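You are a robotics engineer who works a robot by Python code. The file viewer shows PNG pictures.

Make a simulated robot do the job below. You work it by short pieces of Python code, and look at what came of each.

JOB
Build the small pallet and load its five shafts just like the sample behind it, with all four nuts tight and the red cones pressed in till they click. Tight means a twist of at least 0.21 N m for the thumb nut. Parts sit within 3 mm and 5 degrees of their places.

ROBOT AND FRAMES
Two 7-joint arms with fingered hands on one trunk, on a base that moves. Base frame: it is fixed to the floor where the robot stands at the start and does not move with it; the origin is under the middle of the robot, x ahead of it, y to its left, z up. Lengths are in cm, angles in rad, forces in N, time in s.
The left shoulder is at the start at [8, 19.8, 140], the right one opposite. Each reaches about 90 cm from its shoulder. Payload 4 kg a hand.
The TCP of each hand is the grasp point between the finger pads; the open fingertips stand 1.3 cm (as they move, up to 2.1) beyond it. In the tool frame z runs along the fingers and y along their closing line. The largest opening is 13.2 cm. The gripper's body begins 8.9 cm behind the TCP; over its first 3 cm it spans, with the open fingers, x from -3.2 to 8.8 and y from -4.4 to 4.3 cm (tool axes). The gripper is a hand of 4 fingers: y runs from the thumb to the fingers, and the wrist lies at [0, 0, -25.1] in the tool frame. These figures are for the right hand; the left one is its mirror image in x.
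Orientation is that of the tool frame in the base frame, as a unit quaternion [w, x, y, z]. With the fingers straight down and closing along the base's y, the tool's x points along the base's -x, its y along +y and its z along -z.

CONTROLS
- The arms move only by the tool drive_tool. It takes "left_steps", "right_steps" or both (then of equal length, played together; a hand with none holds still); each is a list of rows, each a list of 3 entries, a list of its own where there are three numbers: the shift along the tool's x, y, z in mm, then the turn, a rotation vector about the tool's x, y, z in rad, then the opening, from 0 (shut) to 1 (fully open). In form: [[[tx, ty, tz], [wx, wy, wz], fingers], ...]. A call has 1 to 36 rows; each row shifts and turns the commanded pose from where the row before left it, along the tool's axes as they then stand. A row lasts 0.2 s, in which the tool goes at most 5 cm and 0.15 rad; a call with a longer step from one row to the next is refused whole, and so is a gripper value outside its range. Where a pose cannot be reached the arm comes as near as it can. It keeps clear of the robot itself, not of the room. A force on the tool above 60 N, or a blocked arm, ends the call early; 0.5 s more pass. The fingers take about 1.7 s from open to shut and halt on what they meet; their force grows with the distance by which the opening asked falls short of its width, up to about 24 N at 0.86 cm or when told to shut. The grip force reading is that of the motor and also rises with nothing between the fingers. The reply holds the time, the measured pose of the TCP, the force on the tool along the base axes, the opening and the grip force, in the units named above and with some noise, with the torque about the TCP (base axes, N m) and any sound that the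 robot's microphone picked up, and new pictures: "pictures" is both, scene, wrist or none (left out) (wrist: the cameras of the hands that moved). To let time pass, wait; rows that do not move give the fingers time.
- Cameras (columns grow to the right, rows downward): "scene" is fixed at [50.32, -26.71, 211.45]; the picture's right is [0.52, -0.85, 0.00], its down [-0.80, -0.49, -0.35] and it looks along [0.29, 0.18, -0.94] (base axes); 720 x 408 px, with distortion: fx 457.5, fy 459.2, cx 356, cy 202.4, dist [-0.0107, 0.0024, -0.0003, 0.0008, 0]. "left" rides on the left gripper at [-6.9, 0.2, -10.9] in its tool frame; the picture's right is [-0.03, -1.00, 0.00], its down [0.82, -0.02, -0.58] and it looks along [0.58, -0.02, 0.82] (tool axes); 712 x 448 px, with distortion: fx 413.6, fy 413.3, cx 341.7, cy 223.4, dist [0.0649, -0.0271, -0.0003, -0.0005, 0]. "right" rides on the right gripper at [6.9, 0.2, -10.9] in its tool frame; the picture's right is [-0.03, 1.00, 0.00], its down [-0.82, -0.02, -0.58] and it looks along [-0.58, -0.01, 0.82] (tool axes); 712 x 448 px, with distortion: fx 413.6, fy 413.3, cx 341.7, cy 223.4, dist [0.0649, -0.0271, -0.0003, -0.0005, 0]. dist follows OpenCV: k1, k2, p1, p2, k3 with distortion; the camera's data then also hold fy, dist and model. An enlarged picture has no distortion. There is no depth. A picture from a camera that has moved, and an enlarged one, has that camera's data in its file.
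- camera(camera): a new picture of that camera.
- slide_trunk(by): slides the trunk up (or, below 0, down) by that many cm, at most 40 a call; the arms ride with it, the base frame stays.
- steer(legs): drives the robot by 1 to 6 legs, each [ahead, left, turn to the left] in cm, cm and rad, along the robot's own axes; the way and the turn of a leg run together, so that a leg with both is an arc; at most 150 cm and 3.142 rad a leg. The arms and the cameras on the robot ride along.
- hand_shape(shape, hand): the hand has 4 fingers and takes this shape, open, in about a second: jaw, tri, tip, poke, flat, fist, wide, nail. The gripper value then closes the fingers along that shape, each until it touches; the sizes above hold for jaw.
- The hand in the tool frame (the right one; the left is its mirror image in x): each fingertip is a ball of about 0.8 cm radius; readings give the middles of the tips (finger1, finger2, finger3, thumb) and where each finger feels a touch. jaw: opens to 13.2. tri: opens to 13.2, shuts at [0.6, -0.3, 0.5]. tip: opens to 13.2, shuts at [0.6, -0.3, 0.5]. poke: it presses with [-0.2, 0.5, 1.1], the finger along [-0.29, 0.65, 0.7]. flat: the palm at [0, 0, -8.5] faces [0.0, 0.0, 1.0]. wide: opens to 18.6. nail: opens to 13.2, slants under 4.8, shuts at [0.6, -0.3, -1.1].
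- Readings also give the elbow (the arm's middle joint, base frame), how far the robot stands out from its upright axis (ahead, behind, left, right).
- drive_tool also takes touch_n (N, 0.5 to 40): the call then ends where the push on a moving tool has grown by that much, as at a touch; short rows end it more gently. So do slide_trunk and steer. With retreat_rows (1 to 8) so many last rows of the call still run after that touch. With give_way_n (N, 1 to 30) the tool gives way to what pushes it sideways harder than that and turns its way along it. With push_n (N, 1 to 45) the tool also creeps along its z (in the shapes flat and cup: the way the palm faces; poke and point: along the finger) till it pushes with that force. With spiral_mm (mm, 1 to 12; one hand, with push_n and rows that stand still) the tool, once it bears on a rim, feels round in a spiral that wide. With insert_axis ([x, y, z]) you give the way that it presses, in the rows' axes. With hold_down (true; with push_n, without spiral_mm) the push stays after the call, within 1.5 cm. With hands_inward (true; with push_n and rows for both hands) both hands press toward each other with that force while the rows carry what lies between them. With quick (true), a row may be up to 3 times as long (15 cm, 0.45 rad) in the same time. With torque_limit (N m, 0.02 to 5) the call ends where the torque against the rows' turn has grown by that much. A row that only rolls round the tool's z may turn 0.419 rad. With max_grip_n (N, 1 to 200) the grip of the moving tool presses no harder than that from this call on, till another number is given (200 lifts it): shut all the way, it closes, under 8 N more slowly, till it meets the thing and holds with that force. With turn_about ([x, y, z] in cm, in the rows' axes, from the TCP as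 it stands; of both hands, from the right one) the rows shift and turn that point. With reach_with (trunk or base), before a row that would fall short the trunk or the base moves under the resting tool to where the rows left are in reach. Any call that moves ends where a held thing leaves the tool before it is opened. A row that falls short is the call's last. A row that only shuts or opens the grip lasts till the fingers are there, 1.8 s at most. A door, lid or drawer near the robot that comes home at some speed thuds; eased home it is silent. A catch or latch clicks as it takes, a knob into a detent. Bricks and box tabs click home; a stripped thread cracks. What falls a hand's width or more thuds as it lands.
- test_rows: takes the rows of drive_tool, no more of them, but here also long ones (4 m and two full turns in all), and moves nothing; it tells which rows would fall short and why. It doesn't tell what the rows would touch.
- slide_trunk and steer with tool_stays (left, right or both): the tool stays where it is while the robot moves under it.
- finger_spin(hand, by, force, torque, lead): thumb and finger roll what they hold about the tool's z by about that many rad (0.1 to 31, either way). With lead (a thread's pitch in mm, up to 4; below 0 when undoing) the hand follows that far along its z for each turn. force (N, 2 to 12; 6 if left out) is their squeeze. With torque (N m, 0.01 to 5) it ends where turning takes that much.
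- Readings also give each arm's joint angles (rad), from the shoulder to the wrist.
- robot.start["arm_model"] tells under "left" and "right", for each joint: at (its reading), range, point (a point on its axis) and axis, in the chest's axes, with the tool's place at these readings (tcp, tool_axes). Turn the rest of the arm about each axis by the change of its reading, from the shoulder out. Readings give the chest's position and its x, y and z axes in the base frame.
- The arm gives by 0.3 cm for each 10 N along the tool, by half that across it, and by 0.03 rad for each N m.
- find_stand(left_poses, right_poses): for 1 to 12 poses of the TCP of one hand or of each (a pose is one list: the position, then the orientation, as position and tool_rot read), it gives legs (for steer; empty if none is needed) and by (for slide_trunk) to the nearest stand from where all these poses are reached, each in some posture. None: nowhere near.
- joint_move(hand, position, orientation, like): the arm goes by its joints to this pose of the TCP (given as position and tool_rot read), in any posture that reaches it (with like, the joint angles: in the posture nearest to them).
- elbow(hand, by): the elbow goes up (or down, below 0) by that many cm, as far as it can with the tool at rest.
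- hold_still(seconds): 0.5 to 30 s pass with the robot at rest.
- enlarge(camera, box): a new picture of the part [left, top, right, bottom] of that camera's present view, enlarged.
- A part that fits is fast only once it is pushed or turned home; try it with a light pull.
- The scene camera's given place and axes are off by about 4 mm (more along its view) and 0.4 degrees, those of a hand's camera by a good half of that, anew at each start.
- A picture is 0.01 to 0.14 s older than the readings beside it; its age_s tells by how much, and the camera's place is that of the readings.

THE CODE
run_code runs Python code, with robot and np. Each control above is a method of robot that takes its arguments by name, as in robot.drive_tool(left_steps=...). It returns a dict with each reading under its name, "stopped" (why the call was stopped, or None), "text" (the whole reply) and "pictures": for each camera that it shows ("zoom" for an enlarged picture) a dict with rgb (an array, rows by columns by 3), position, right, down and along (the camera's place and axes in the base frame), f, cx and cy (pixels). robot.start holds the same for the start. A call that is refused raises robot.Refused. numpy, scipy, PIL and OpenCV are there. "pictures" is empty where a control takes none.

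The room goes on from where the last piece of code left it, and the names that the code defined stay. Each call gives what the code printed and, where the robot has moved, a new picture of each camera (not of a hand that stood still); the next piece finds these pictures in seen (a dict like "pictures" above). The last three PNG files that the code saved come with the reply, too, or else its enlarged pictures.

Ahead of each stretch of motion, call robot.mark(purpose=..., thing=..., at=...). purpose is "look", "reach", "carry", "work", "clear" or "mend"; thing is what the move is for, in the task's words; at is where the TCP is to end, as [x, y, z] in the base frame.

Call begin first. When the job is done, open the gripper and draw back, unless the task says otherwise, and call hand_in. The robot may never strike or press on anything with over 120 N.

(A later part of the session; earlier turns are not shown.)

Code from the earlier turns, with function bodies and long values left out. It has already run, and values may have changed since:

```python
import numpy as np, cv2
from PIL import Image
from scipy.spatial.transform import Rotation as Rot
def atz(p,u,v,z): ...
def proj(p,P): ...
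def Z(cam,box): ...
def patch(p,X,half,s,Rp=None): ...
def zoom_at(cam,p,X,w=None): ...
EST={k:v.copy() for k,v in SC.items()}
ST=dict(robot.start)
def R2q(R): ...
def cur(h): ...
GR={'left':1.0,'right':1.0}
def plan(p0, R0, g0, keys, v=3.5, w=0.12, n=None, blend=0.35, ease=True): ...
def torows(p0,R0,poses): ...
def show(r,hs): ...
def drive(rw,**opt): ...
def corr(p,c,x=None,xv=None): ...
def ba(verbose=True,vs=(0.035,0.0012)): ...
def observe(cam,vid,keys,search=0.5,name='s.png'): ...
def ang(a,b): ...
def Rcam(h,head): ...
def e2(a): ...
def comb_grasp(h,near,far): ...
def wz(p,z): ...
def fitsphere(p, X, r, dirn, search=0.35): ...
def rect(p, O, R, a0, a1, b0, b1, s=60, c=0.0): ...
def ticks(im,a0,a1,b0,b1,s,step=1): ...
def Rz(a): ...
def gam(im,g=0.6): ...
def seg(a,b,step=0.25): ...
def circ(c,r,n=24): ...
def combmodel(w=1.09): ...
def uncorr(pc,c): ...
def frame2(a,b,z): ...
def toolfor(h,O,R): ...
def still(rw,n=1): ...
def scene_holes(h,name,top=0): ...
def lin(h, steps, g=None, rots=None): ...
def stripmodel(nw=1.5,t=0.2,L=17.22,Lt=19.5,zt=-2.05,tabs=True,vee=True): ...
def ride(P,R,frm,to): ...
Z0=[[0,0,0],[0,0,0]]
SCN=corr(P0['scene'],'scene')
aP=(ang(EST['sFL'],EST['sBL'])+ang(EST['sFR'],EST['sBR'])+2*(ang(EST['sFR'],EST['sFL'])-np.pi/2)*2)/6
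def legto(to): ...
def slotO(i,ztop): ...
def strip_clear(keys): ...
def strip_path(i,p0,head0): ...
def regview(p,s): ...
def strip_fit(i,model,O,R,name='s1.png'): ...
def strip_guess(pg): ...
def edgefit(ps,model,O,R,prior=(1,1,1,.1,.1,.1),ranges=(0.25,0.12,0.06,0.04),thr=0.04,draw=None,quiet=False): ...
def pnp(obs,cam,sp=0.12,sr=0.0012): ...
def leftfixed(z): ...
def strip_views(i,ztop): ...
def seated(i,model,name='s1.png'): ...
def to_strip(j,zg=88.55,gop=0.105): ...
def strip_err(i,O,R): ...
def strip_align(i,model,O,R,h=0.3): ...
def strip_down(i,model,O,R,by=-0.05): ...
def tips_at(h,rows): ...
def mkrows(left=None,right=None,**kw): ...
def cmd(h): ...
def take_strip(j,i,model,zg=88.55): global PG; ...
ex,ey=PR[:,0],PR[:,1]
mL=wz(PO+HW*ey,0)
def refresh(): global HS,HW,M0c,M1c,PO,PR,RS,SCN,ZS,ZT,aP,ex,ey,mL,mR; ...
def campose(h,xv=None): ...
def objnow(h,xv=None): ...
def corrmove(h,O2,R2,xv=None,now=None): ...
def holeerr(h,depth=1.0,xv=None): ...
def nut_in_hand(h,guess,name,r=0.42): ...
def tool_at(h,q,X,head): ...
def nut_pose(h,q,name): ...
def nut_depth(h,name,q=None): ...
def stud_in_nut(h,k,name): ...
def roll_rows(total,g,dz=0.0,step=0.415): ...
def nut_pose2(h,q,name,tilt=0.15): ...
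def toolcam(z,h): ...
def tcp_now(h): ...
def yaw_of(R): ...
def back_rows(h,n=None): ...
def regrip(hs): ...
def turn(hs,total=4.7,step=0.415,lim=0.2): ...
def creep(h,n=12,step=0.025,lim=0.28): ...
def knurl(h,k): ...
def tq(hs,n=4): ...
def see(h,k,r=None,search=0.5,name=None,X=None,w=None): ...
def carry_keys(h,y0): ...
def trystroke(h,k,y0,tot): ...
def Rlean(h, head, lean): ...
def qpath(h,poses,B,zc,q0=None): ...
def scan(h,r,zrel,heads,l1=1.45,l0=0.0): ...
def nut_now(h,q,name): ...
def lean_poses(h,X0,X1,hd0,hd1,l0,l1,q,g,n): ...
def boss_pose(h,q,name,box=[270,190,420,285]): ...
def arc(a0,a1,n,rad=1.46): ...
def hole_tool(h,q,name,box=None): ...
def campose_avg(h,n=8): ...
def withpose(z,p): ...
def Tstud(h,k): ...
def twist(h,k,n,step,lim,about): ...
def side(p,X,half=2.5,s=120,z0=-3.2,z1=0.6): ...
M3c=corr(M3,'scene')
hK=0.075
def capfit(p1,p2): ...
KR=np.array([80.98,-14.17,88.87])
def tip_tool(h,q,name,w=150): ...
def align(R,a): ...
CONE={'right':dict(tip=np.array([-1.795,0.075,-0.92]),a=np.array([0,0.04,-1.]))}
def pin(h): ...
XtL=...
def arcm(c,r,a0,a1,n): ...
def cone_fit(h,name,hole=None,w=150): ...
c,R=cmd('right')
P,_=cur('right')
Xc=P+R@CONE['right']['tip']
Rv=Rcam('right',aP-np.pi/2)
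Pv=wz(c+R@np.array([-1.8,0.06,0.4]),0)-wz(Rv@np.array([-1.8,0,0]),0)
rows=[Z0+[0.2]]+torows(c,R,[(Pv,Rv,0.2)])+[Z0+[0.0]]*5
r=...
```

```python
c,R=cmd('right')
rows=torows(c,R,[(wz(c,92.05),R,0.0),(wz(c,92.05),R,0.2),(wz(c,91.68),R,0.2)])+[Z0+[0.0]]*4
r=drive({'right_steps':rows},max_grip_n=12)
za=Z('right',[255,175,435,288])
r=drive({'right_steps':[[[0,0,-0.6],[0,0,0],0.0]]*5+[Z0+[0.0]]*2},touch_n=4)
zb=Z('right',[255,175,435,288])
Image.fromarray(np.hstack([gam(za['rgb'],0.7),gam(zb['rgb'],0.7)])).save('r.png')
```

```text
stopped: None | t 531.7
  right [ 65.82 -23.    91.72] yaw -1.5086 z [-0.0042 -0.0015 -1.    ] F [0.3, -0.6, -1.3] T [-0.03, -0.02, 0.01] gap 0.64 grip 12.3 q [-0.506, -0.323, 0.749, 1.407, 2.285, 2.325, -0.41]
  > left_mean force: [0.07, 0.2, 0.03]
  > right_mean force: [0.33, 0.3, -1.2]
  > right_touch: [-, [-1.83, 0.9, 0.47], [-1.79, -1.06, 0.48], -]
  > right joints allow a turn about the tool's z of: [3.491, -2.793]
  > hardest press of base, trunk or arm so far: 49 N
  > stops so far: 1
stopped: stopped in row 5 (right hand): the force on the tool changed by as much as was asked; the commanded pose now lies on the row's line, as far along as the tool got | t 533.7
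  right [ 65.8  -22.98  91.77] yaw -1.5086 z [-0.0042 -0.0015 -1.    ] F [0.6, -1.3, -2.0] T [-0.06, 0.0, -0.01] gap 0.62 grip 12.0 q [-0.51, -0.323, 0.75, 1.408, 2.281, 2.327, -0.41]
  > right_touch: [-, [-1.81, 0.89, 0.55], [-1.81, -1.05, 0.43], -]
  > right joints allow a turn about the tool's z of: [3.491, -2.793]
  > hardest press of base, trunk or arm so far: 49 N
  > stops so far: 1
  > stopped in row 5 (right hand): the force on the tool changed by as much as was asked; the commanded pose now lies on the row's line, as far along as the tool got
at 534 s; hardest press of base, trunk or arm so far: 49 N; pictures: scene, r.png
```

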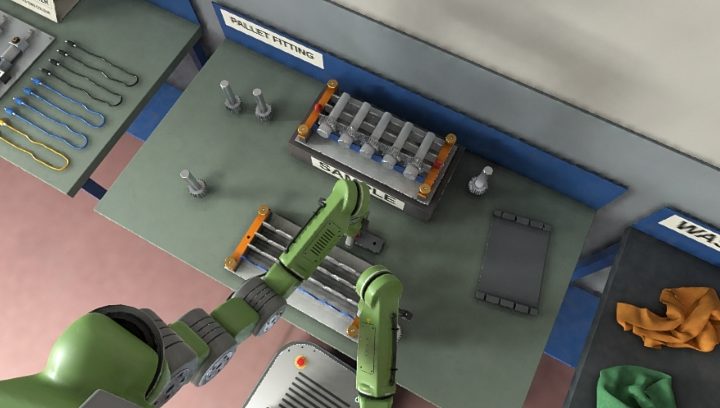

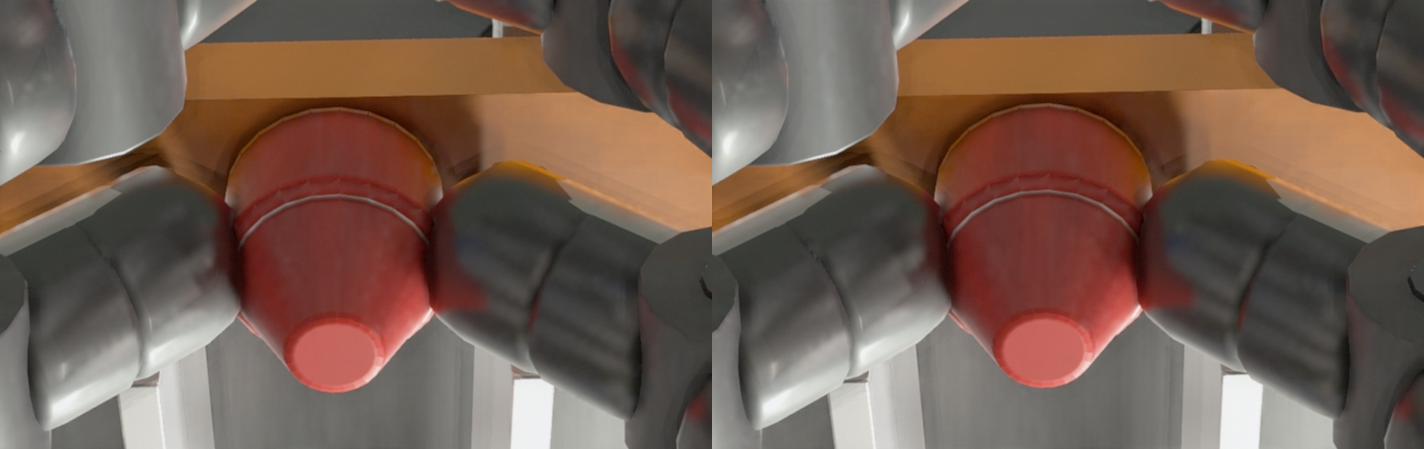

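```python
c,R=cmd('right'); cl,Rl=cmd('left'); Pl,_=cur('left'); g=GR['left']
tl=cl+Rl@np.array([XtL[0]-1.82,XtL[1],0]); tl[2]=88.13
ll=torows(cl,Rl,plan(cl,Rl,g,[(wz(tl,89.2),None,None),(tl,None,None)],n=7))
rr=[Z0+[0.22]]*2+torows(c,R,plan(c,R,0.22,[(wz(c,97),None,None)],n=5))
robot.mark(purpose='reach',thing='left red cone',at=[float(x) for x in tl])
r=drive({'left_steps':ll,'right_steps':rr})
P,R=cur('left'); XtL=tip_tool('left',[1.8,0,P[2]-88.87],'l0.png')
if not r['stopped'] and abs(XtL[0]-1.8)<0.17 and abs(XtL[1])<0.3:
    r=drive({'left_steps':[Z0+[0.0]]*4},max_grip_n=13)
    robot.mark(purpose='carry',thing='left red cone',at=[float(x) for x in wz(mL+1.8*ey,91.7)])
    r=drive(lin('left',[[0,0,0.3],[0,0,0.5],[0,0,0.7],[0,0,0.8]]))
    CONE['left']=dict(tip=tip_tool('left',XtL,'l.png'),a=np.array([0,0,-1.])); cone_fit('left','l.png')
```

```text
stopped: None | t 538.6
  left [80.34 -6.7  88.01] yaw -1.4958 z [-1.0e-04  2.8e-03 -1.0e+00] F [1.2, 0.2, -0.4] T [-0.03, 0.03, 0.02] gap 3.08 grip 0.0 q [-0.136, 0.239, 0.25, 1.216, 2.419, 2.105, -0.513]
  right [ 65.97 -23.    97.1 ] yaw -1.5086 z [-0.0043  0.0013 -1.    ] F [-0.4, 0.8, 0.0] T [0.0, -0.04, 0.03] gap 3.05 grip 0.0 q [-0.503, -0.387, 0.951, 1.386, 2.119, 2.552, -0.581]
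  > left joints allow a turn about the tool's z of: [2.443, -3.491]
  > right joints allow a turn about the tool's z of: [3.84, -2.618]
  > hardest press of base, trunk or arm so far: 49 N
  > stops so far: 1
left cone tip in tool [ 1.839  0.07  -0.86 ] 0.428
stopped: None | t 540.7
  left [80.31 -6.67 88.04] yaw -1.4945 z [-1.0e-04  2.8e-03 -1.0e+00] F [0.1, -0.3, 0.0] T [0.02, -0.01, 0.04] gap 0.56 grip 13.0 q [-0.134, 0.237, 0.25, 1.218, 2.419, 2.107, -0.515]
  > left_mean force: [-0.11, -0.29, -0.07]
  > left_touch: [-, [1.38, 1.93, 1.36], [2.18, -1.97, 1.45], -]
  > right_mean force: [-0.13, -0.13, -0.05]
  > left joints allow a turn about the tool's z of: [2.443, -3.491]
  > hardest press of base, trunk or arm so far: 49 N
  > stops so far: 1
stopped: None | t 542.0
  left [80.28 -6.79 90.42] yaw -1.4945 z [-1.0e-04  2.8e-03 -1.0e+00] F [0.7, 1.5, -0.2] T [0.0, 0.0, 0.0] gap 0.56 grip 12.8 q [-0.136, 0.213, 0.307, 1.253, 2.354, 2.213, -0.578]
  > left_touch: [-, [1.53, 1.95, 1.33], [1.59, -1.97, 1.45], -]
  > left joints allow a turn about the tool's z of: [2.443, -3.491]
  > hardest press of base, trunk or arm so far: 49 N
  > stops so far: 1
left cone tip in tool [ 1.853  0.357 -0.86 ] 0.359
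left tip [ 1.854  0.389 -0.859] axis [-0.027  0.018 -0.999] axis in base [-0.02   0.023  1.   ] pin [1.936 0.335 2.189]
at 542 s; hardest press of base, trunk or arm so far: 49 N; pictures: scene, right, left, l0.png, l.png
```

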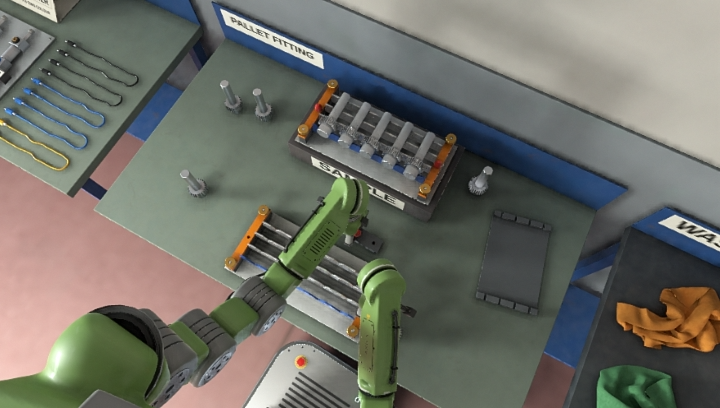

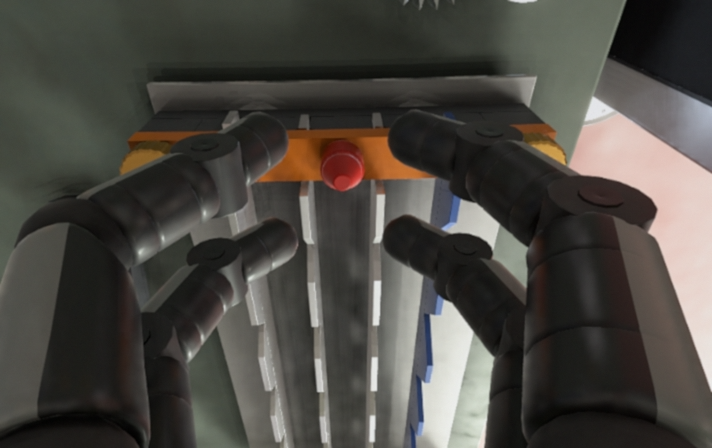

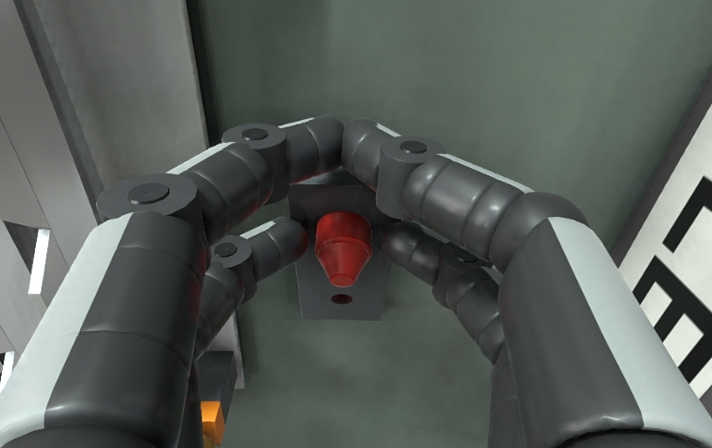

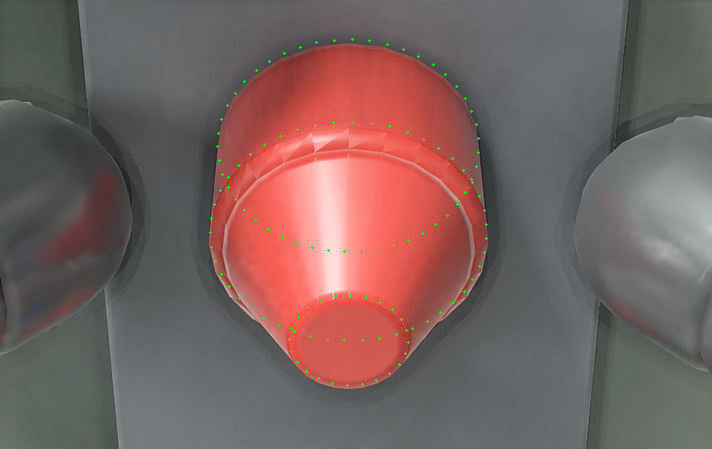

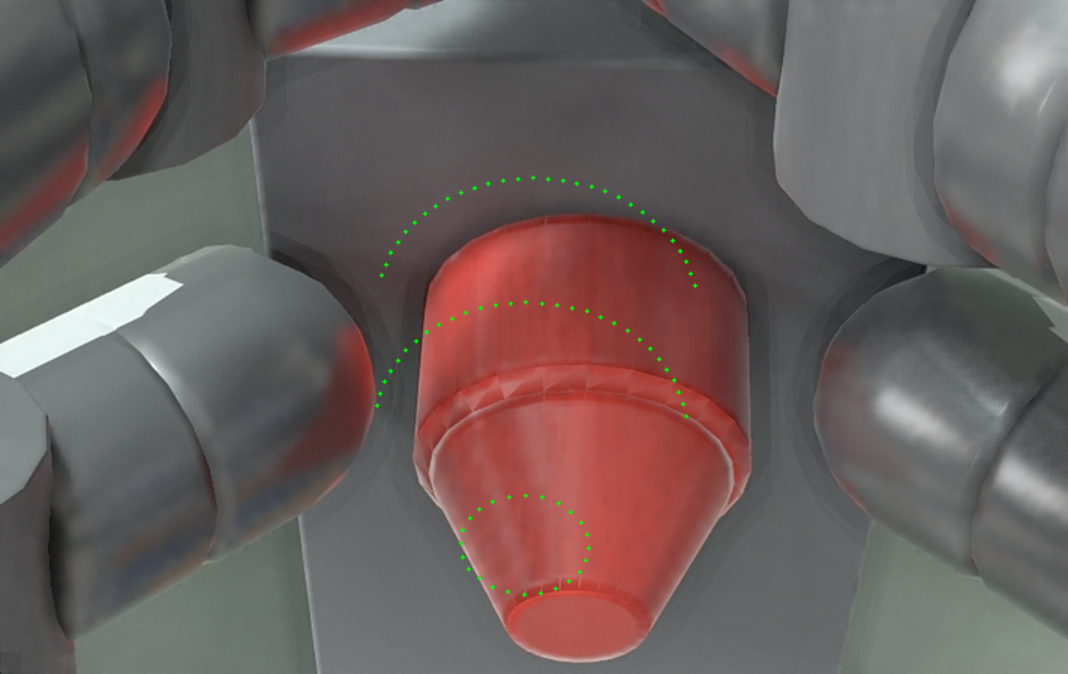

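```python
robot.mark(purpose='mend',thing='set the cone holder down again',at=[80.3,-6.7,88.05])
r=drive(lin('left',[[0,0,-0.6],[0,0,-0.6],[0,0,-0.5],[0,0,-0.3],[0,0,-0.15],[0,0,-0.1],[0,0,-0.08]]),touch_n=3)
Image.fromarray(gam(Z('left',[230,150,460,330])['rgb'],0.7)).save('l0.png')
```

```text
stopped: stopped in row 6 (left hand): the force on the tool changed by as much as was asked; the commanded pose now lies on the row's line, as far along as the tool got | t 543.8
  left [80.29 -6.62 88.56] yaw -1.4958 z [ 0. -0. -1.] F [-1.4, 2.1, 2.0] T [0.02, 0.01, 0.01] gap 0.4 grip 13.2 q [-0.136, 0.23, 0.265, 1.225, 2.405, 2.131, -0.529]
  > left_touch: [-, [1.91, 0.87, 0.45], [1.89, -0.92, 0.47], -]
  > left joints allow a turn about the tool's z of: [2.443, -3.491]
  > hardest press of base, trunk or arm so far: 49 N
  > stops so far: 1
  > stopped in row 6 (left hand): the force on the tool changed by as much as was asked; the commanded pose now lies on the row's line, as far along as the tool got
at 544 s; hardest press of base, trunk or arm so far: 49 N; pictures: scene, left, l0.png
```

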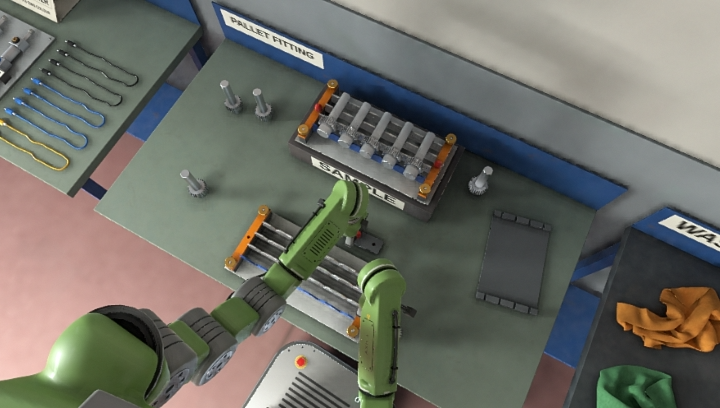

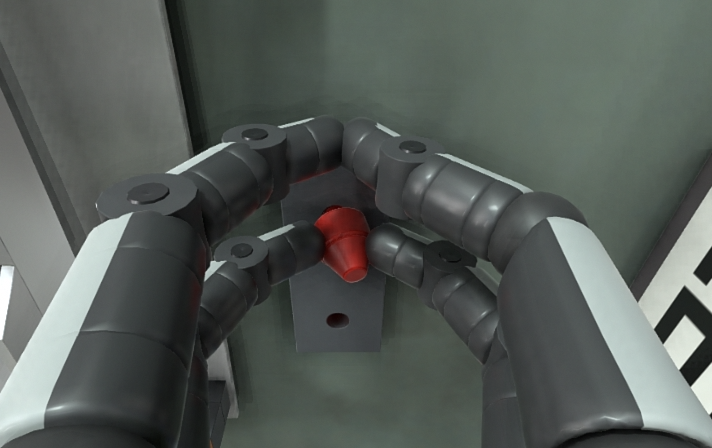

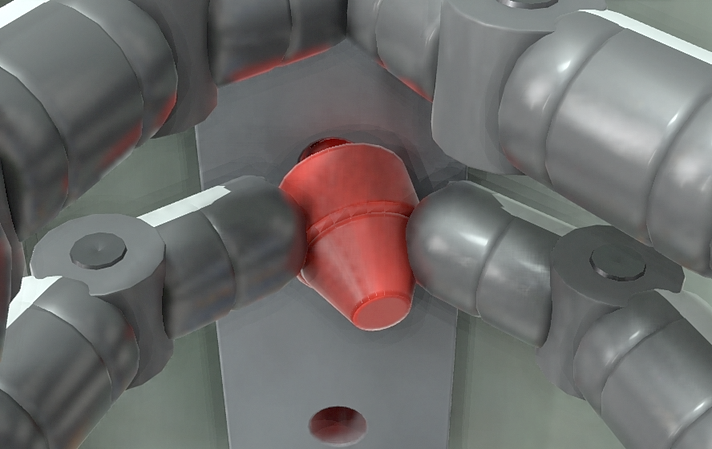

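```python
zt=toolcam(Z('left',[270,180,420,295]),'left'); P,R=cur('left')
def cone_pts(O,a):
    a=a/np.linalg.norm(a); xa=np.array([1,0,0.])-a*a[0]; xa/=np.linalg.norm(xa); Rn=np.stack([xa,np.cross(a,xa),a],1)
    return O+np.vstack([circ([0,0,0],0.345,24),circ([0,0,-1.02],0.895,48),circ([0,0,-2.2],0.99,48),circ([0,0,-3.05],0.33,16)])[:,:3]@Rn.T
z0=toolcam(Z('left',[230,150,460,330]),'left')
best=[]
for zt_ in(-0.6,-0.9,-1.2):
    O=atz(z0,381,312,zt_)
    for ax in(-0.1,0.05,0.2):
        a=np.array([ax,-0.28,-1.]); a/=np.linalg.norm(a); xa=np.array([1,0,0.])-a*a[0]; xa/=np.linalg.norm(xa); R0=np.stack([xa,np.cross(a,xa),a],1)
        m=np.vstack([circ([0,0,0],0.345,24),arcm([0,0,-1.02],0.895,np.pi-1.2,np.pi+1.2,30),arcm([0,0,-2.2],0.99,np.pi-1.3,np.pi+1.3,30)])
        O2,Rn=edgefit([zt],m,O,R0,prior=(.3,.3,.3,.2,.2,.001),ranges=(0.15,0.08,0.05,0.03),thr=0.02,quiet=False); best.append((O2,Rn[:,2])); print(O2.round(2),Rn[:,2].round(3),(O2-3.05*Rn[:,2]).round(2))
O2,a=best[4]
im=gam(zt['rgb'],0.7).copy()
for u_,v_ in proj(zt,cone_pts(O2,a)): cv2.circle(im,(int(round(u_)),int(round(v_))),1,(0,255,0),-1)
Xh2=atz(z0,337,426,P[2]-86.65); print('other hole in tool',Xh2.round(2),'this hole',(Xh2-[5.6,0,0]).round(2))
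zs=corr(zoom_at('scene',SCN,KR),'scene')
Image.fromarray(cv2.resize(im,None,fx=1.5,fy=1.5)).save('l.png'); Image.fromarray(np.hstack([gam(patch(zs,np.array([80.6,-11.2,86.6]),7.5,40),0.7),gam(patch(M3c,np.array([80.6,-11.2,86.6]),7.5,40),0.7)])).save('s.png')
```

```text
edgefit n 80 med 0.0144 dx [ 0.005  0.034 -0.041] [ 0.0039 -0.0115  0.    ]
[ 2.41 -0.35 -0.55] [-0.107 -0.264 -0.958] [2.73 0.45 2.37]
edgefit n 81 med 0.0069 dx [-0.061 -0.005  0.111] [-0.0123  0.1716  0.    ]
[ 2.34 -0.36 -0.71] [ 0.218 -0.275 -0.936] [1.68 0.48 2.15]
edgefit n 84 med 0.0046 dx [-0.075 -0.021  0.099] [0.0099 0.0407 0.    ]
[ 2.34 -0.34 -0.71] [ 0.229 -0.253 -0.94 ] [1.64 0.43 2.15]
edgefit n 80 med 0.0146 dx [ 0.187  0.102 -0.246] [-0.0124  0.0423 -0.    ]
[ 2.33 -0.35 -0.65] [-0.054 -0.281 -0.958] [2.5  0.51 2.27]
edgefit n 84 med 0.0057 dx [ 0.173  0.058 -0.108] [0.0138 0.1718 0.    ]
[ 2.29 -0.34 -0.77] [ 0.218 -0.25  -0.943] [1.63 0.43 2.11]
edgefit n 84 med 0.0059 dx [ 0.191  0.059 -0.086] [0.0134 0.0311 0.    ]
[ 2.3  -0.34 -0.77] [ 0.22  -0.25  -0.943] [1.63 0.43 2.11]
edgefit n 79 med 0.0108 dx [ 0.168  0.088 -0.196] [0.0292 0.0296 0.    ]
[ 2.04 -0.33 -1.  ] [-0.066 -0.241 -0.968] [2.24 0.41 1.95]
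edgefit n 84 med 0.0071 dx [ 0.384  0.118 -0.309] [ 0.0269  0.1528 -0.    ]
[ 2.22 -0.32 -0.85] [ 0.199 -0.238 -0.95 ] [1.61 0.41 2.05]
edgefit n 84 med 0.0077 dx [ 0.411  0.11  -0.244] [ 0.0306  0.006  -0.    ]
[ 2.21 -0.31 -0.86] [ 0.195 -0.235 -0.952] [1.62 0.4  2.04]
other hole in tool [7.44 0.17 1.91] this hole [1.84 0.17 1.91]
at 544 s; hardest press of base, trunk or arm so far: 49 N; pictures: l.png, s.png
```

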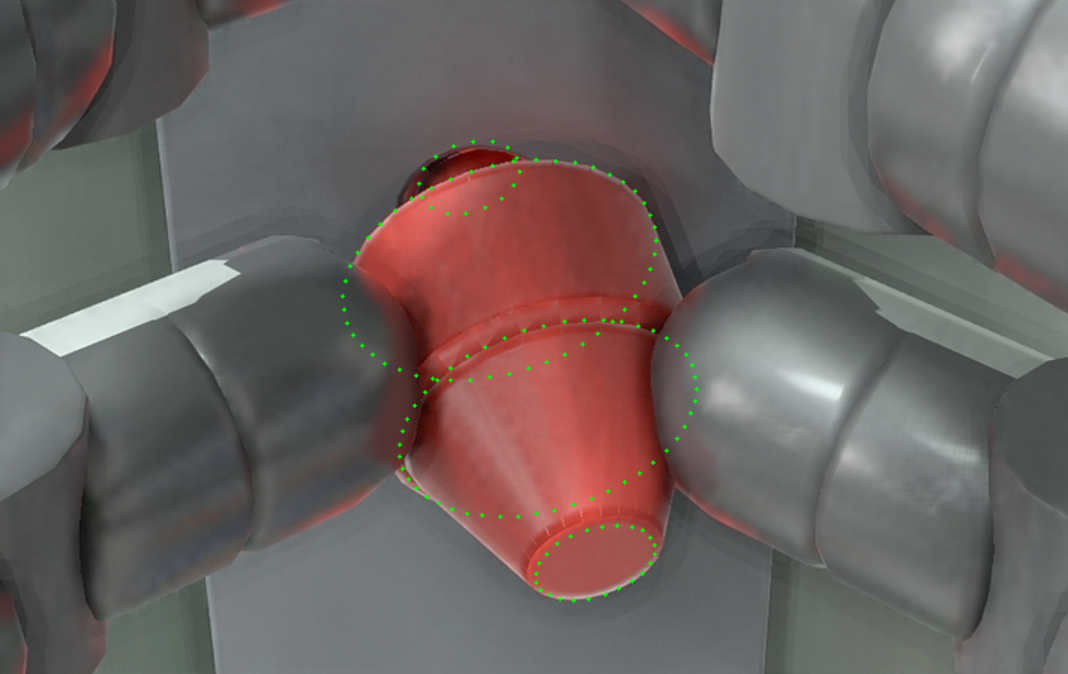

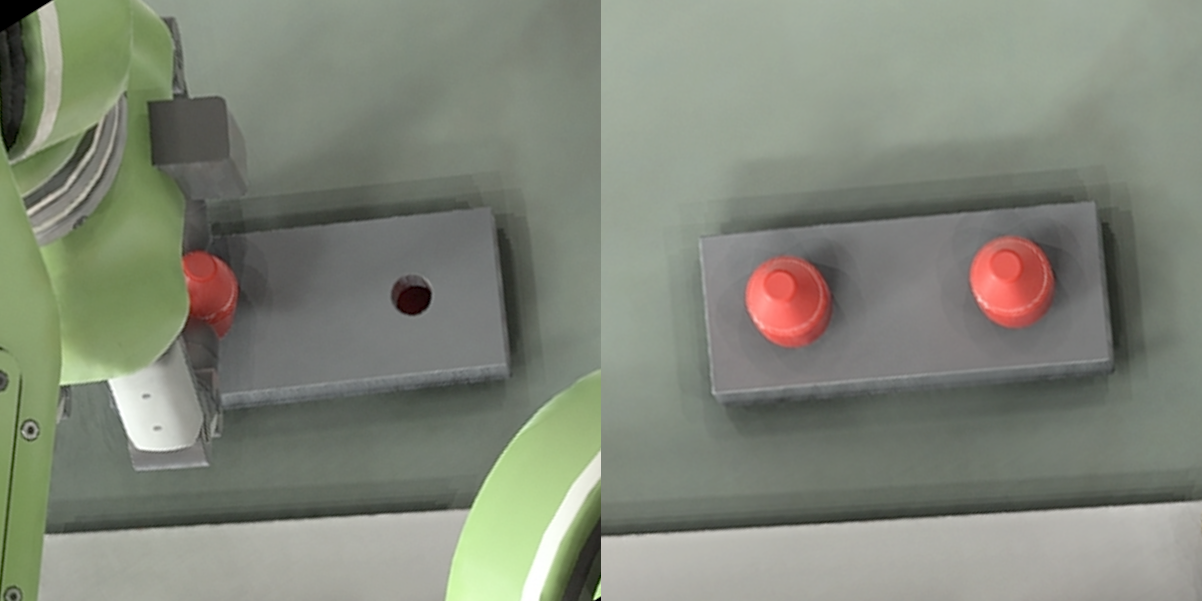

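```python
Xh,Rh=edgefit([zt],arcm([0,0,0],0.52,np.pi-1.5,np.pi+0.3,24),np.array([1.84,0.3,1.91]),np.diag([1,-1,-1.]),prior=(.3,.3,.001,.001,.001,.001),ranges=(0.2,0.1,0.05)); print('hole',Xh.round(2))
Xh=np.array([1.84,0.25,1.91]) if np.linalg.norm(Xh-[1.84,0.25,1.91])>0.25 else 0.5*(Xh+np.array([1.84,0.25,1.91]))
c,R=cmd('left'); pe=np.array([1.63,0.43,2.11]); R2=align(R,np.array([0.165,-0.19,-0.968]))
H=c+R@Xh; E0=c+R@pe; ps=[]
for s_ in(0.2,0.5,0.8,1.0):
    Rs_=R@Rot.from_rotvec(Rot.from_matrix(R.T@R2).as_rotvec()*s_).as_matrix(); E=E0+(wz(H,E0[2])-E0)*min(1,s_*1.6); ps.append((E-Rs_@pe,Rs_,0.0))
r=drive({'left_steps':torows(c,R,ps)})
r=drive(lin('left',[[0,0,-0.08]]*4),touch_n=3)
Image.fromarray(gam(Z('left',[230,150,460,330])['rgb'],0.7)).save('l0.png')
```

```text
edgefit n 24 med 0.0072 dx [0.042 0.206 0.   ] [-0. -0.  0.]
hole [1.88 0.09 1.91]
stopped: None | t 545.0
  left [80.   -6.48 88.41] yaw -1.5140 z [ 0.2004 -0.1484 -0.9684] F [-1.0, -0.9, 0.5] T [-0.01, 0.01, 0.01] gap 0.39 grip 12.7 q [-0.058, 0.058, 0.251, 1.45, 2.683, 1.874, -0.461]
  > left_touch: [-, [1.94, 0.95, 0.46], [2.04, -0.87, 0.47], -]
  > left joints allow a turn about the tool's z of: [2.443, -3.316]
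  > hardest press of base, trunk or arm so far: 49 N
  > stops so far: 1
stopped: None | t 546.1
  left [80.06 -6.58 87.97] yaw -1.5125 z [ 0.2007 -0.1484 -0.9684] F [-0.8, 1.2, 0.4] T [-0.04, -0.01, 0.0] gap 0.39 grip 12.7 q [-0.056, 0.058, 0.246, 1.447, 2.69, 1.862, -0.457]
  > left_touch: [-, [1.91, 0.88, 0.49], [1.85, -0.85, 0.48], -]
  > left joints allow a turn about the tool's z of: [2.443, -3.316]
  > hardest press of base, trunk or arm so far: 49 N
  > stops so far: 1
at 546 s; hardest press of base, trunk or arm so far: 49 N; pictures: scene, left, l0.png
```

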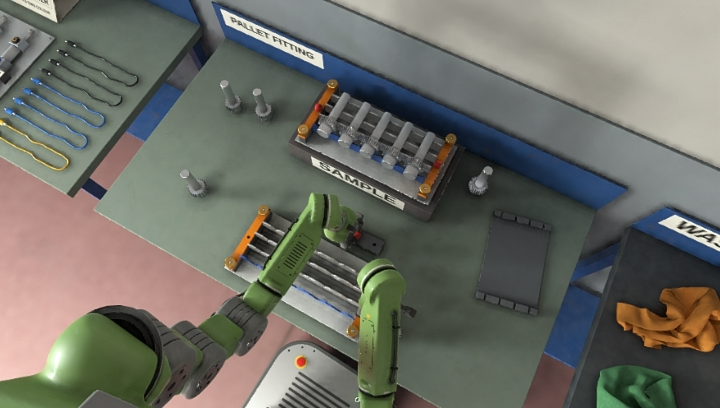

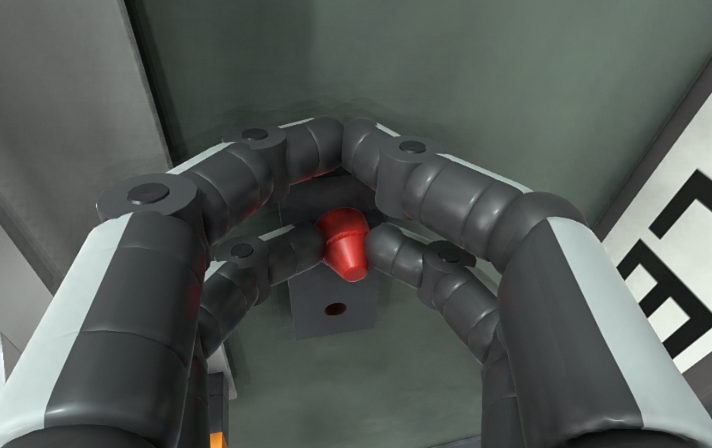

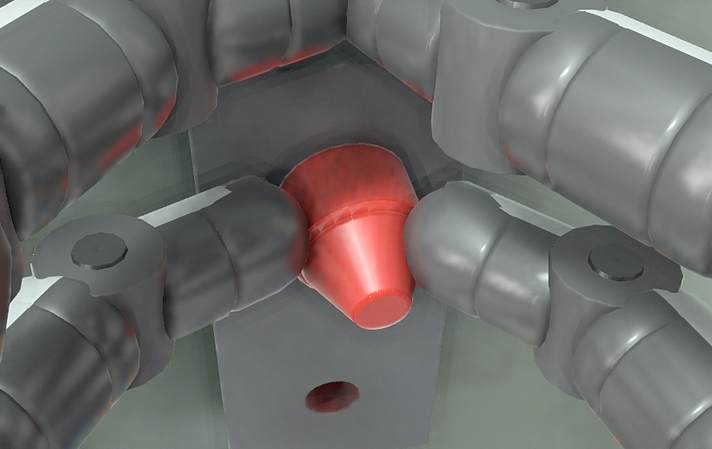

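```python
c,R=cmd('left'); Hh=wz(H,0); Rv=Rcam('left',hK+np.pi/2); Pv=wz(Hh-Rv@np.array([1.82,0,0]),88.3)
ps=[(c,R,0.21)]+plan(c,R,0.21,[(Pv,Rv,0.21)],n=4,ease=False)
r=drive({'left_steps':torows(c,R,ps)})
P,R=cur('left'); XtL=tip_tool('left',[1.8,0,P[2]-88.87],'l0.png'); print(ST['left_fingertips'])
```

```text
stopped: None | t 548.2
  left [80.15 -6.68 88.16] yaw -1.4958 z [ 1.0e-04 -2.8e-03 -1.0e+00] F [0.1, 0.0, 0.0] T [-0.03, 0.01, 0.02] gap 2.79 grip 0.1 q [-0.134, 0.222, 0.264, 1.229, 2.416, 2.119, -0.522]
  > left joints allow a turn about the tool's z of: [2.443, -3.491]
  > hardest press of base, trunk or arm so far: 49 N
  > stops so far: 1
left cone tip in tool [ 1.998e+00 -1.000e-03 -7.100e-01] 0.425
[[-1.85, 2.2, 0.51], [1.81, 2.43, 0.59], [1.82, -2.16, 0.46], [-1.83, -2.19, 0.5]]
at 548 s; hardest press of base, trunk or arm so far: 49 N; pictures: scene, left, l0.png
```

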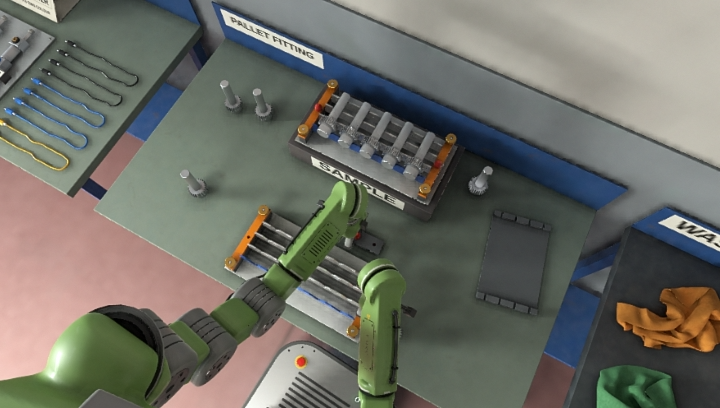

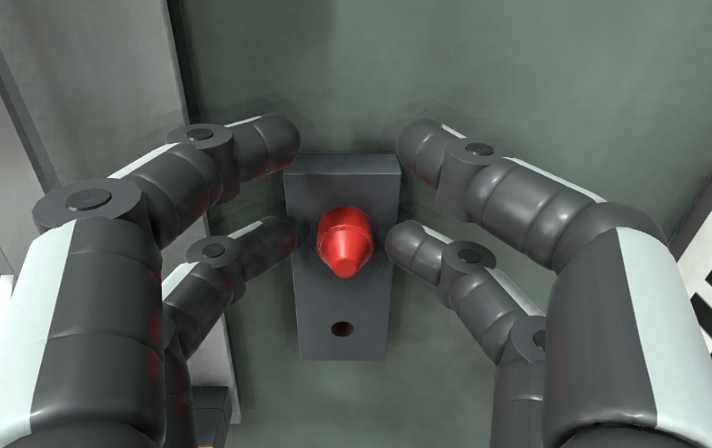

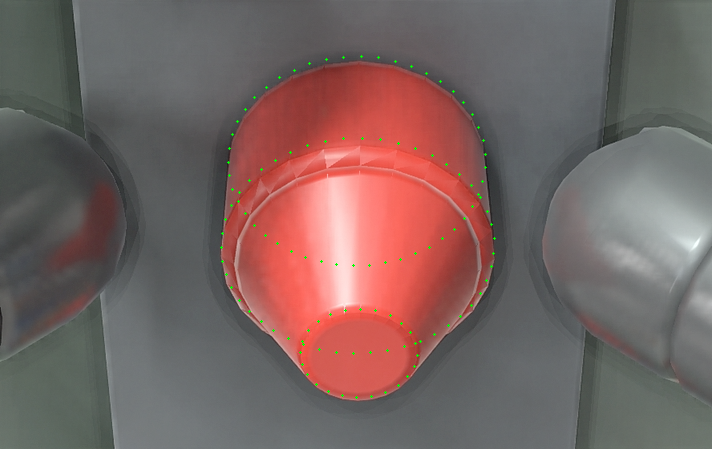

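```python
robot.mark(purpose='reach',thing='left red cone',at=[80.15,-6.85,88.1])
r=drive({'left_steps':[[[1.6,0,-0.8],[0,0,0],0.21],Z0+[0.17],[[0,0,1.6],[0,0,0],0.17]]+[Z0+[0.0]]*3},max_grip_n=12)
print(ST['left_fingertips'],r['text'].split('left_touch')[1].split('\n')[0])
P,R=cur('left'); CONE['left']=dict(tip=tip_tool('left',[1.83,0,P[2]-88.87],'l0.png'),a=np.array([0,0,-1.])); cone_fit('left','l.png')
```

```text
stopped: None | t 550.7
  left [80.08 -6.95 88.28] yaw -1.4958 z [ 0.0015 -0.0014 -1.    ] F [-0.7, 0.0, -0.4] T [-0.01, -0.04, 0.01] gap 0.26 grip 12.2 q [-0.138, 0.222, 0.265, 1.229, 2.416, 2.119, -0.52]
  > left_mean force: [-0.02, 0.01, 0.09]
  > left_touch: [-, [1.77, 1.16, 0.46], [1.81, -0.93, 0.48], -]
  > right_mean force: [-0.08, 0.05, 0.18]
  > left joints allow a turn about the tool's z of: [2.443, -3.491]
  > hardest press of base, trunk or arm so far: 49 N
  > stops so far: 1
[[-1.8, 0.7, 0.54], [1.79, 1.65, 0.57], [1.78, -1.38, 0.39], [-1.73, -0.35, 0.43]] : [-, [1.77, 1.16, 0.46], [1.81, -0.93, 0.48], -]
left cone tip in tool [ 1.908  0.119 -0.59 ] 0.431
left tip [ 1.924  0.121 -0.594] axis [ 0.031  0.013 -0.999] axis in base [-0.012 -0.03   0.999] pin [1.83  0.083 2.454]
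at 551 s; hardest press of base, trunk or arm so far: 49 N; pictures: scene, left, l0.png, l.png
```

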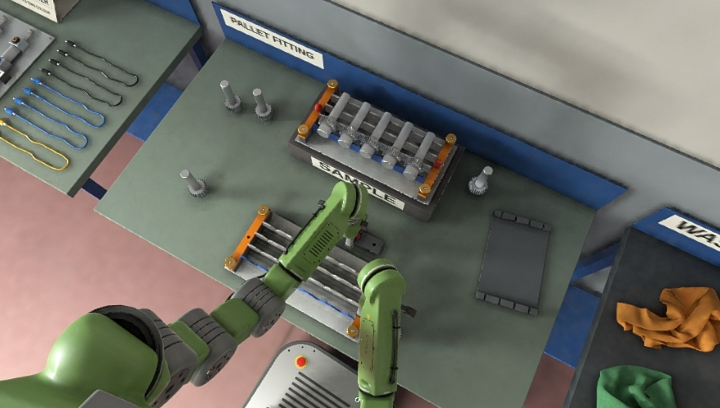

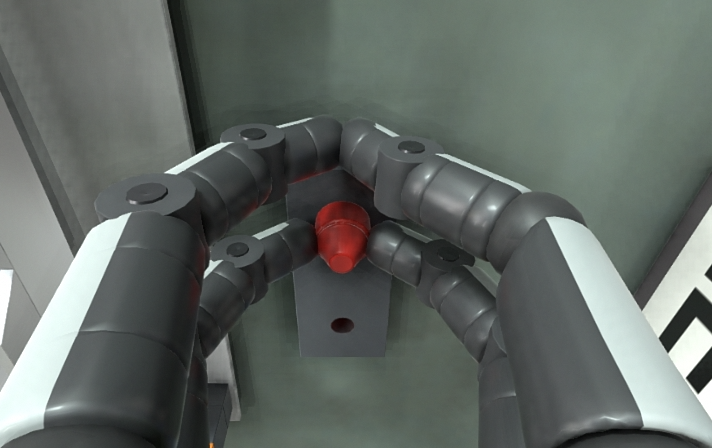

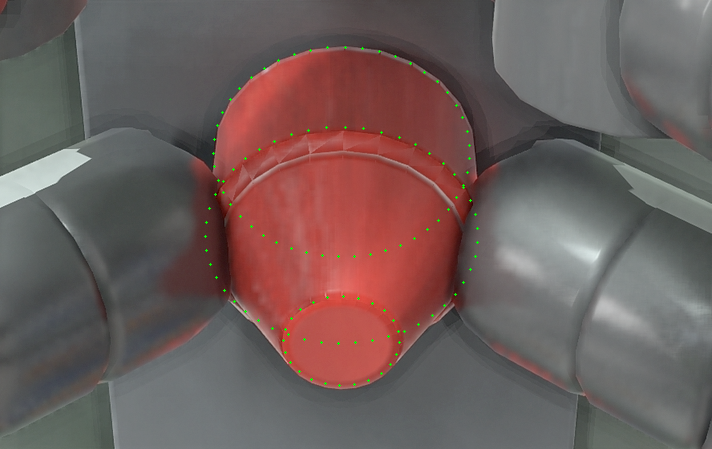

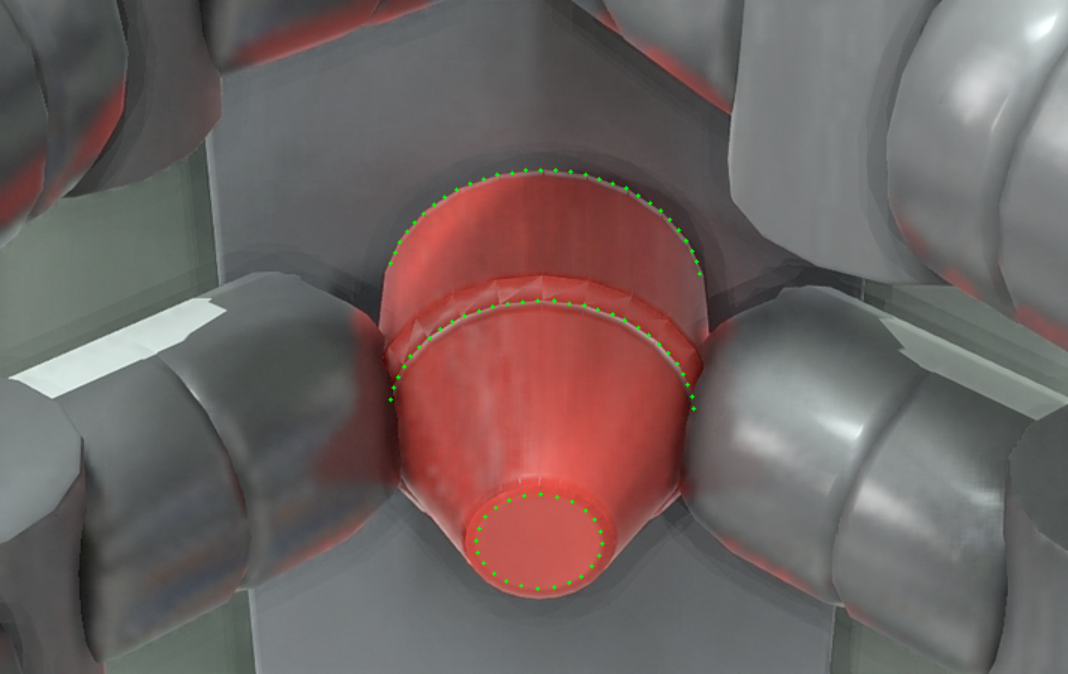

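```python
robot.mark(purpose='carry',thing='left red cone',at=[float(x) for x in wz(mL+1.8*ey,91.85)])
t0=CONE['left']['tip'].copy(); CONE['left']['tip'][2]=-0.63
r=drive(lin('left',[[0,0,0.2],[0,0,0.3]])); cone_fit('left','l0.png')
if not r['stopped'] and np.linalg.norm(CONE['left']['tip']-t0)<0.15:
    c,R=cmd('left'); Rr=Rcam('left',aP+np.pi/2); Pr=wz(EST['mL'],91.3)-Rr@pin('left'); print(Pr)
    rw=mkrows([(c+[0,0,2],None,None),(wz(c+[-1,2,0],95.9),None,None),(wz(Pr+[1.5,-2,0],96.1),Rr,None),(Pr,None,None)],None,v=2.6)
    t=robot.test_rows(**rw)['text']; print(len(rw['left_steps']),t)
    if t.startswith('every'):
        r=drive(rw)
        if not r['stopped']: d=cone_fit('left','l.png',EST['mL'])
```

```text
stopped: None | t 551.4
  left [80.08 -6.85 88.62] yaw -1.4986 z [ 0.0043 -0.0013 -1.    ] F [0.3, -0.2, -0.5] T [0.01, 0.01, 0.04] gap 0.26 grip 11.3 q [-0.138, 0.216, 0.278, 1.237, 2.403, 2.14, -0.532]
  > left_touch: [-, [1.83, 1.08, 0.46], [1.77, -0.87, 0.44], -]
  > left joints allow a turn about the tool's z of: [2.443, -3.491]
  > hardest press of base, trunk or arm so far: 49 N
  > stops so far: 1
left tip [ 1.895  0.123 -0.632] axis [ 0.027  0.013 -1.   ] axis in base [-0.015 -0.027  1.   ] pin [1.812 0.083 2.417]
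[63.52725271 17.6136254  93.71690175]
16 every row is in reach
left fingertips at the last pose, as now bent (base frame): [[62.7, 19.3, 93.2], [62.0, 15.7, 93.2], [65.0, 15.9, 93.3], [63.7, 19.4, 93.3]]
stopped: None | t 555.1
  left [63.62 17.5  93.5 ] yaw -1.5086 z [ 0.0014  0.0015 -1.    ] F [0.1, 0.4, 0.7] T [-0.01, 0.02, -0.04] gap 0.27 grip 11.4 q [0.562, -0.332, 0.7, 1.543, 2.19, 2.457, -1.454]
  > left_touch: [-, [1.66, 1.09, 0.48], [1.74, -0.88, 0.5], -]
  > left joints allow a turn about the tool's z of: [1.745, -4.538]
  > hardest press of base, trunk or arm so far: 49 N
  > stops so far: 1
left tip [ 1.854  0.13  -0.633] axis [ 0.02   0.006 -1.   ] axis in base [-0.007 -0.022  1.   ] pin [1.793 0.11  2.416]
hole - pin in base [-0.06   0.063 -0.831] model [-0.07   0.092 -0.831]
at 555 s; hardest press of base, trunk or arm so far: 49 N; pictures: scene, left, l0.png, l.png
```

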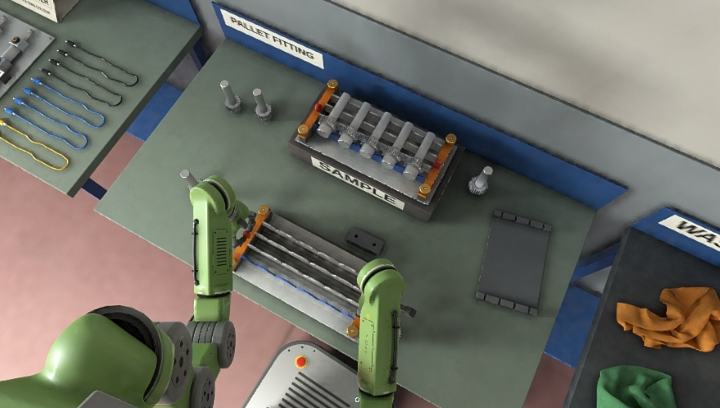

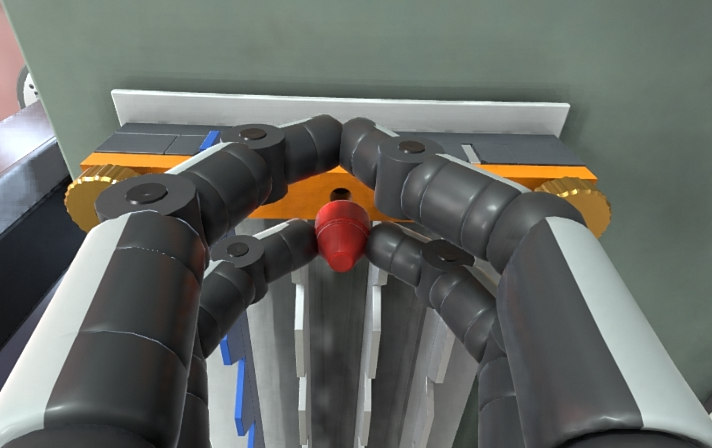

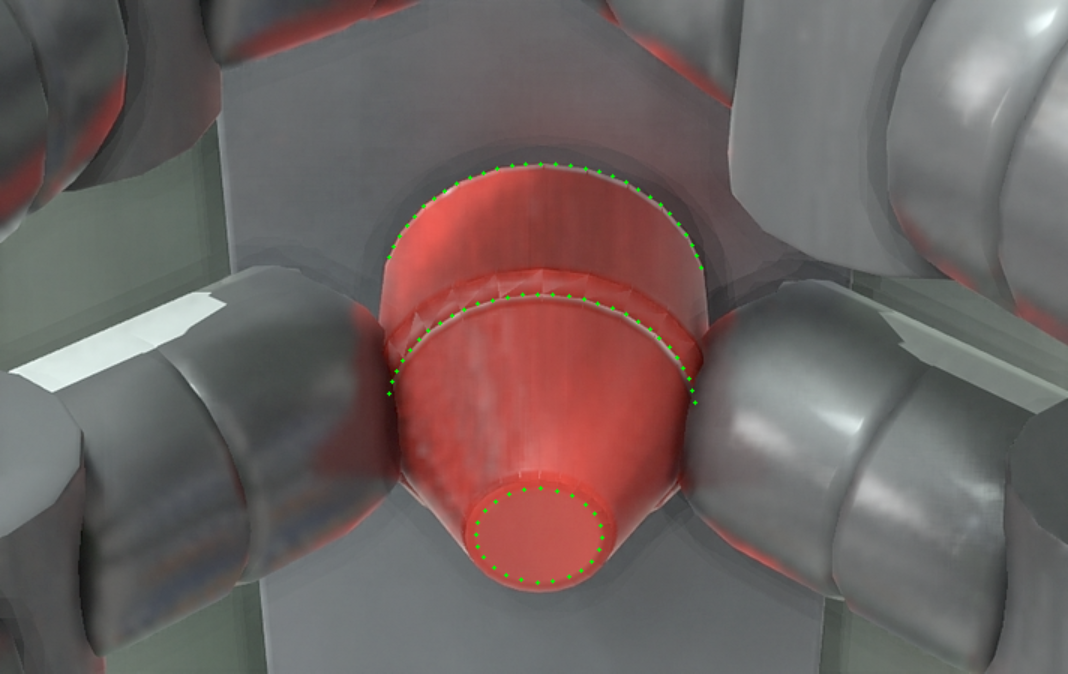

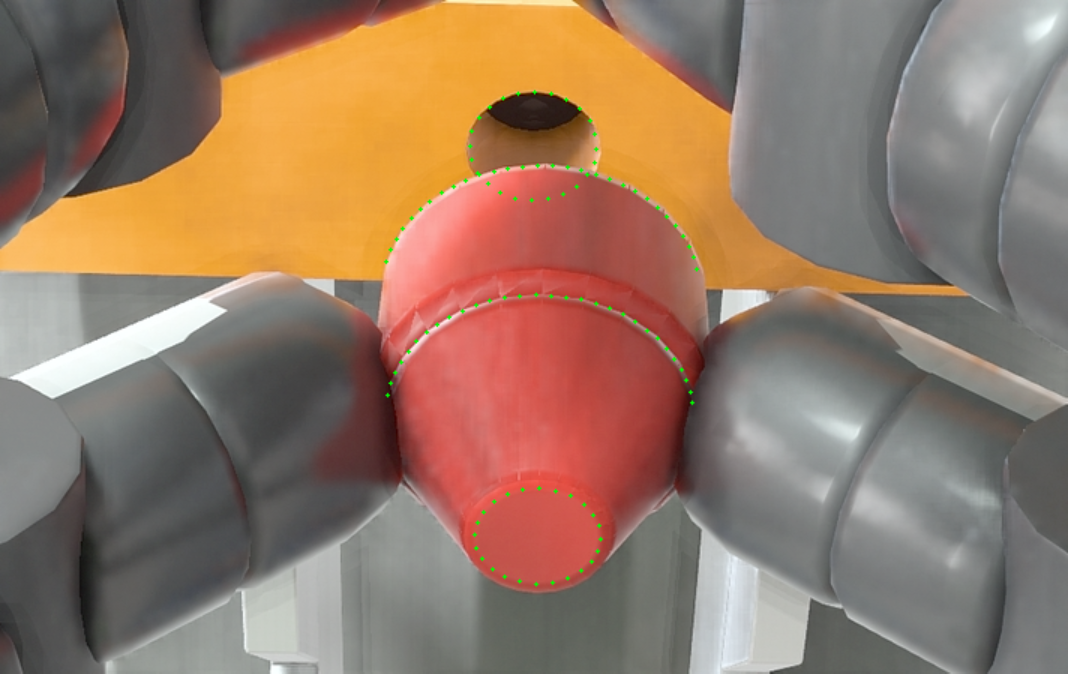

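```python
robot.mark(purpose='work',thing='left red cone: press in',at=[63.5,17.6,91.8])
r=drive(lin('left',[[-0.06,0.06,-0.3],[0,0,-0.25]]+[[0,0,-0.12]]*8),touch_n=4)
P,R=cur('left'); zp=(P+R@pin('left'))[2]; print('pin end z',round(zp,2))
if zp<89.95:
    r=drive(lin('left',[[0,0,-0.08]]*9),touch_n=11); print(ST['left_fingertips'])
    P,R=cur('left'); print('pin end z',round((P+R@pin('left'))[2],2))
Image.fromarray(gam(Z('left',[255,160,435,285])['rgb'],0.7)).save('l.png')
```

```text
stopped: stopped in row 10 (left hand): the force on the tool changed by as much as was asked; the commanded pose now lies on the row's line, as far along as the tool got | t 557.8
  left [63.45 17.76 92.43] yaw -1.5071 z [-0.0014 -0.0015 -1.    ] F [0.4, -0.4, 1.5] T [-0.01, -0.01, -0.05] gap 0.28 grip 12.0 q [0.571, -0.319, 0.663, 1.543, 2.225, 2.41, -1.426]
  > left_touch: [-, [1.75, 1.09, 0.44], [1.84, -0.85, 0.35], -]
  > left joints allow a turn about the tool's z of: [1.745, -4.538]
  > hardest press of base, trunk or arm so far: 49 N
  > stops so far: 1
  > stopped in row 10 (left hand): the force on the tool changed by as much as was asked; the commanded pose now lies on the row's line, as far along as the tool got
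pin end z 90.02
at 558 s; hardest press of base, trunk or arm so far: 49 N; pictures: scene, left, l.png
```

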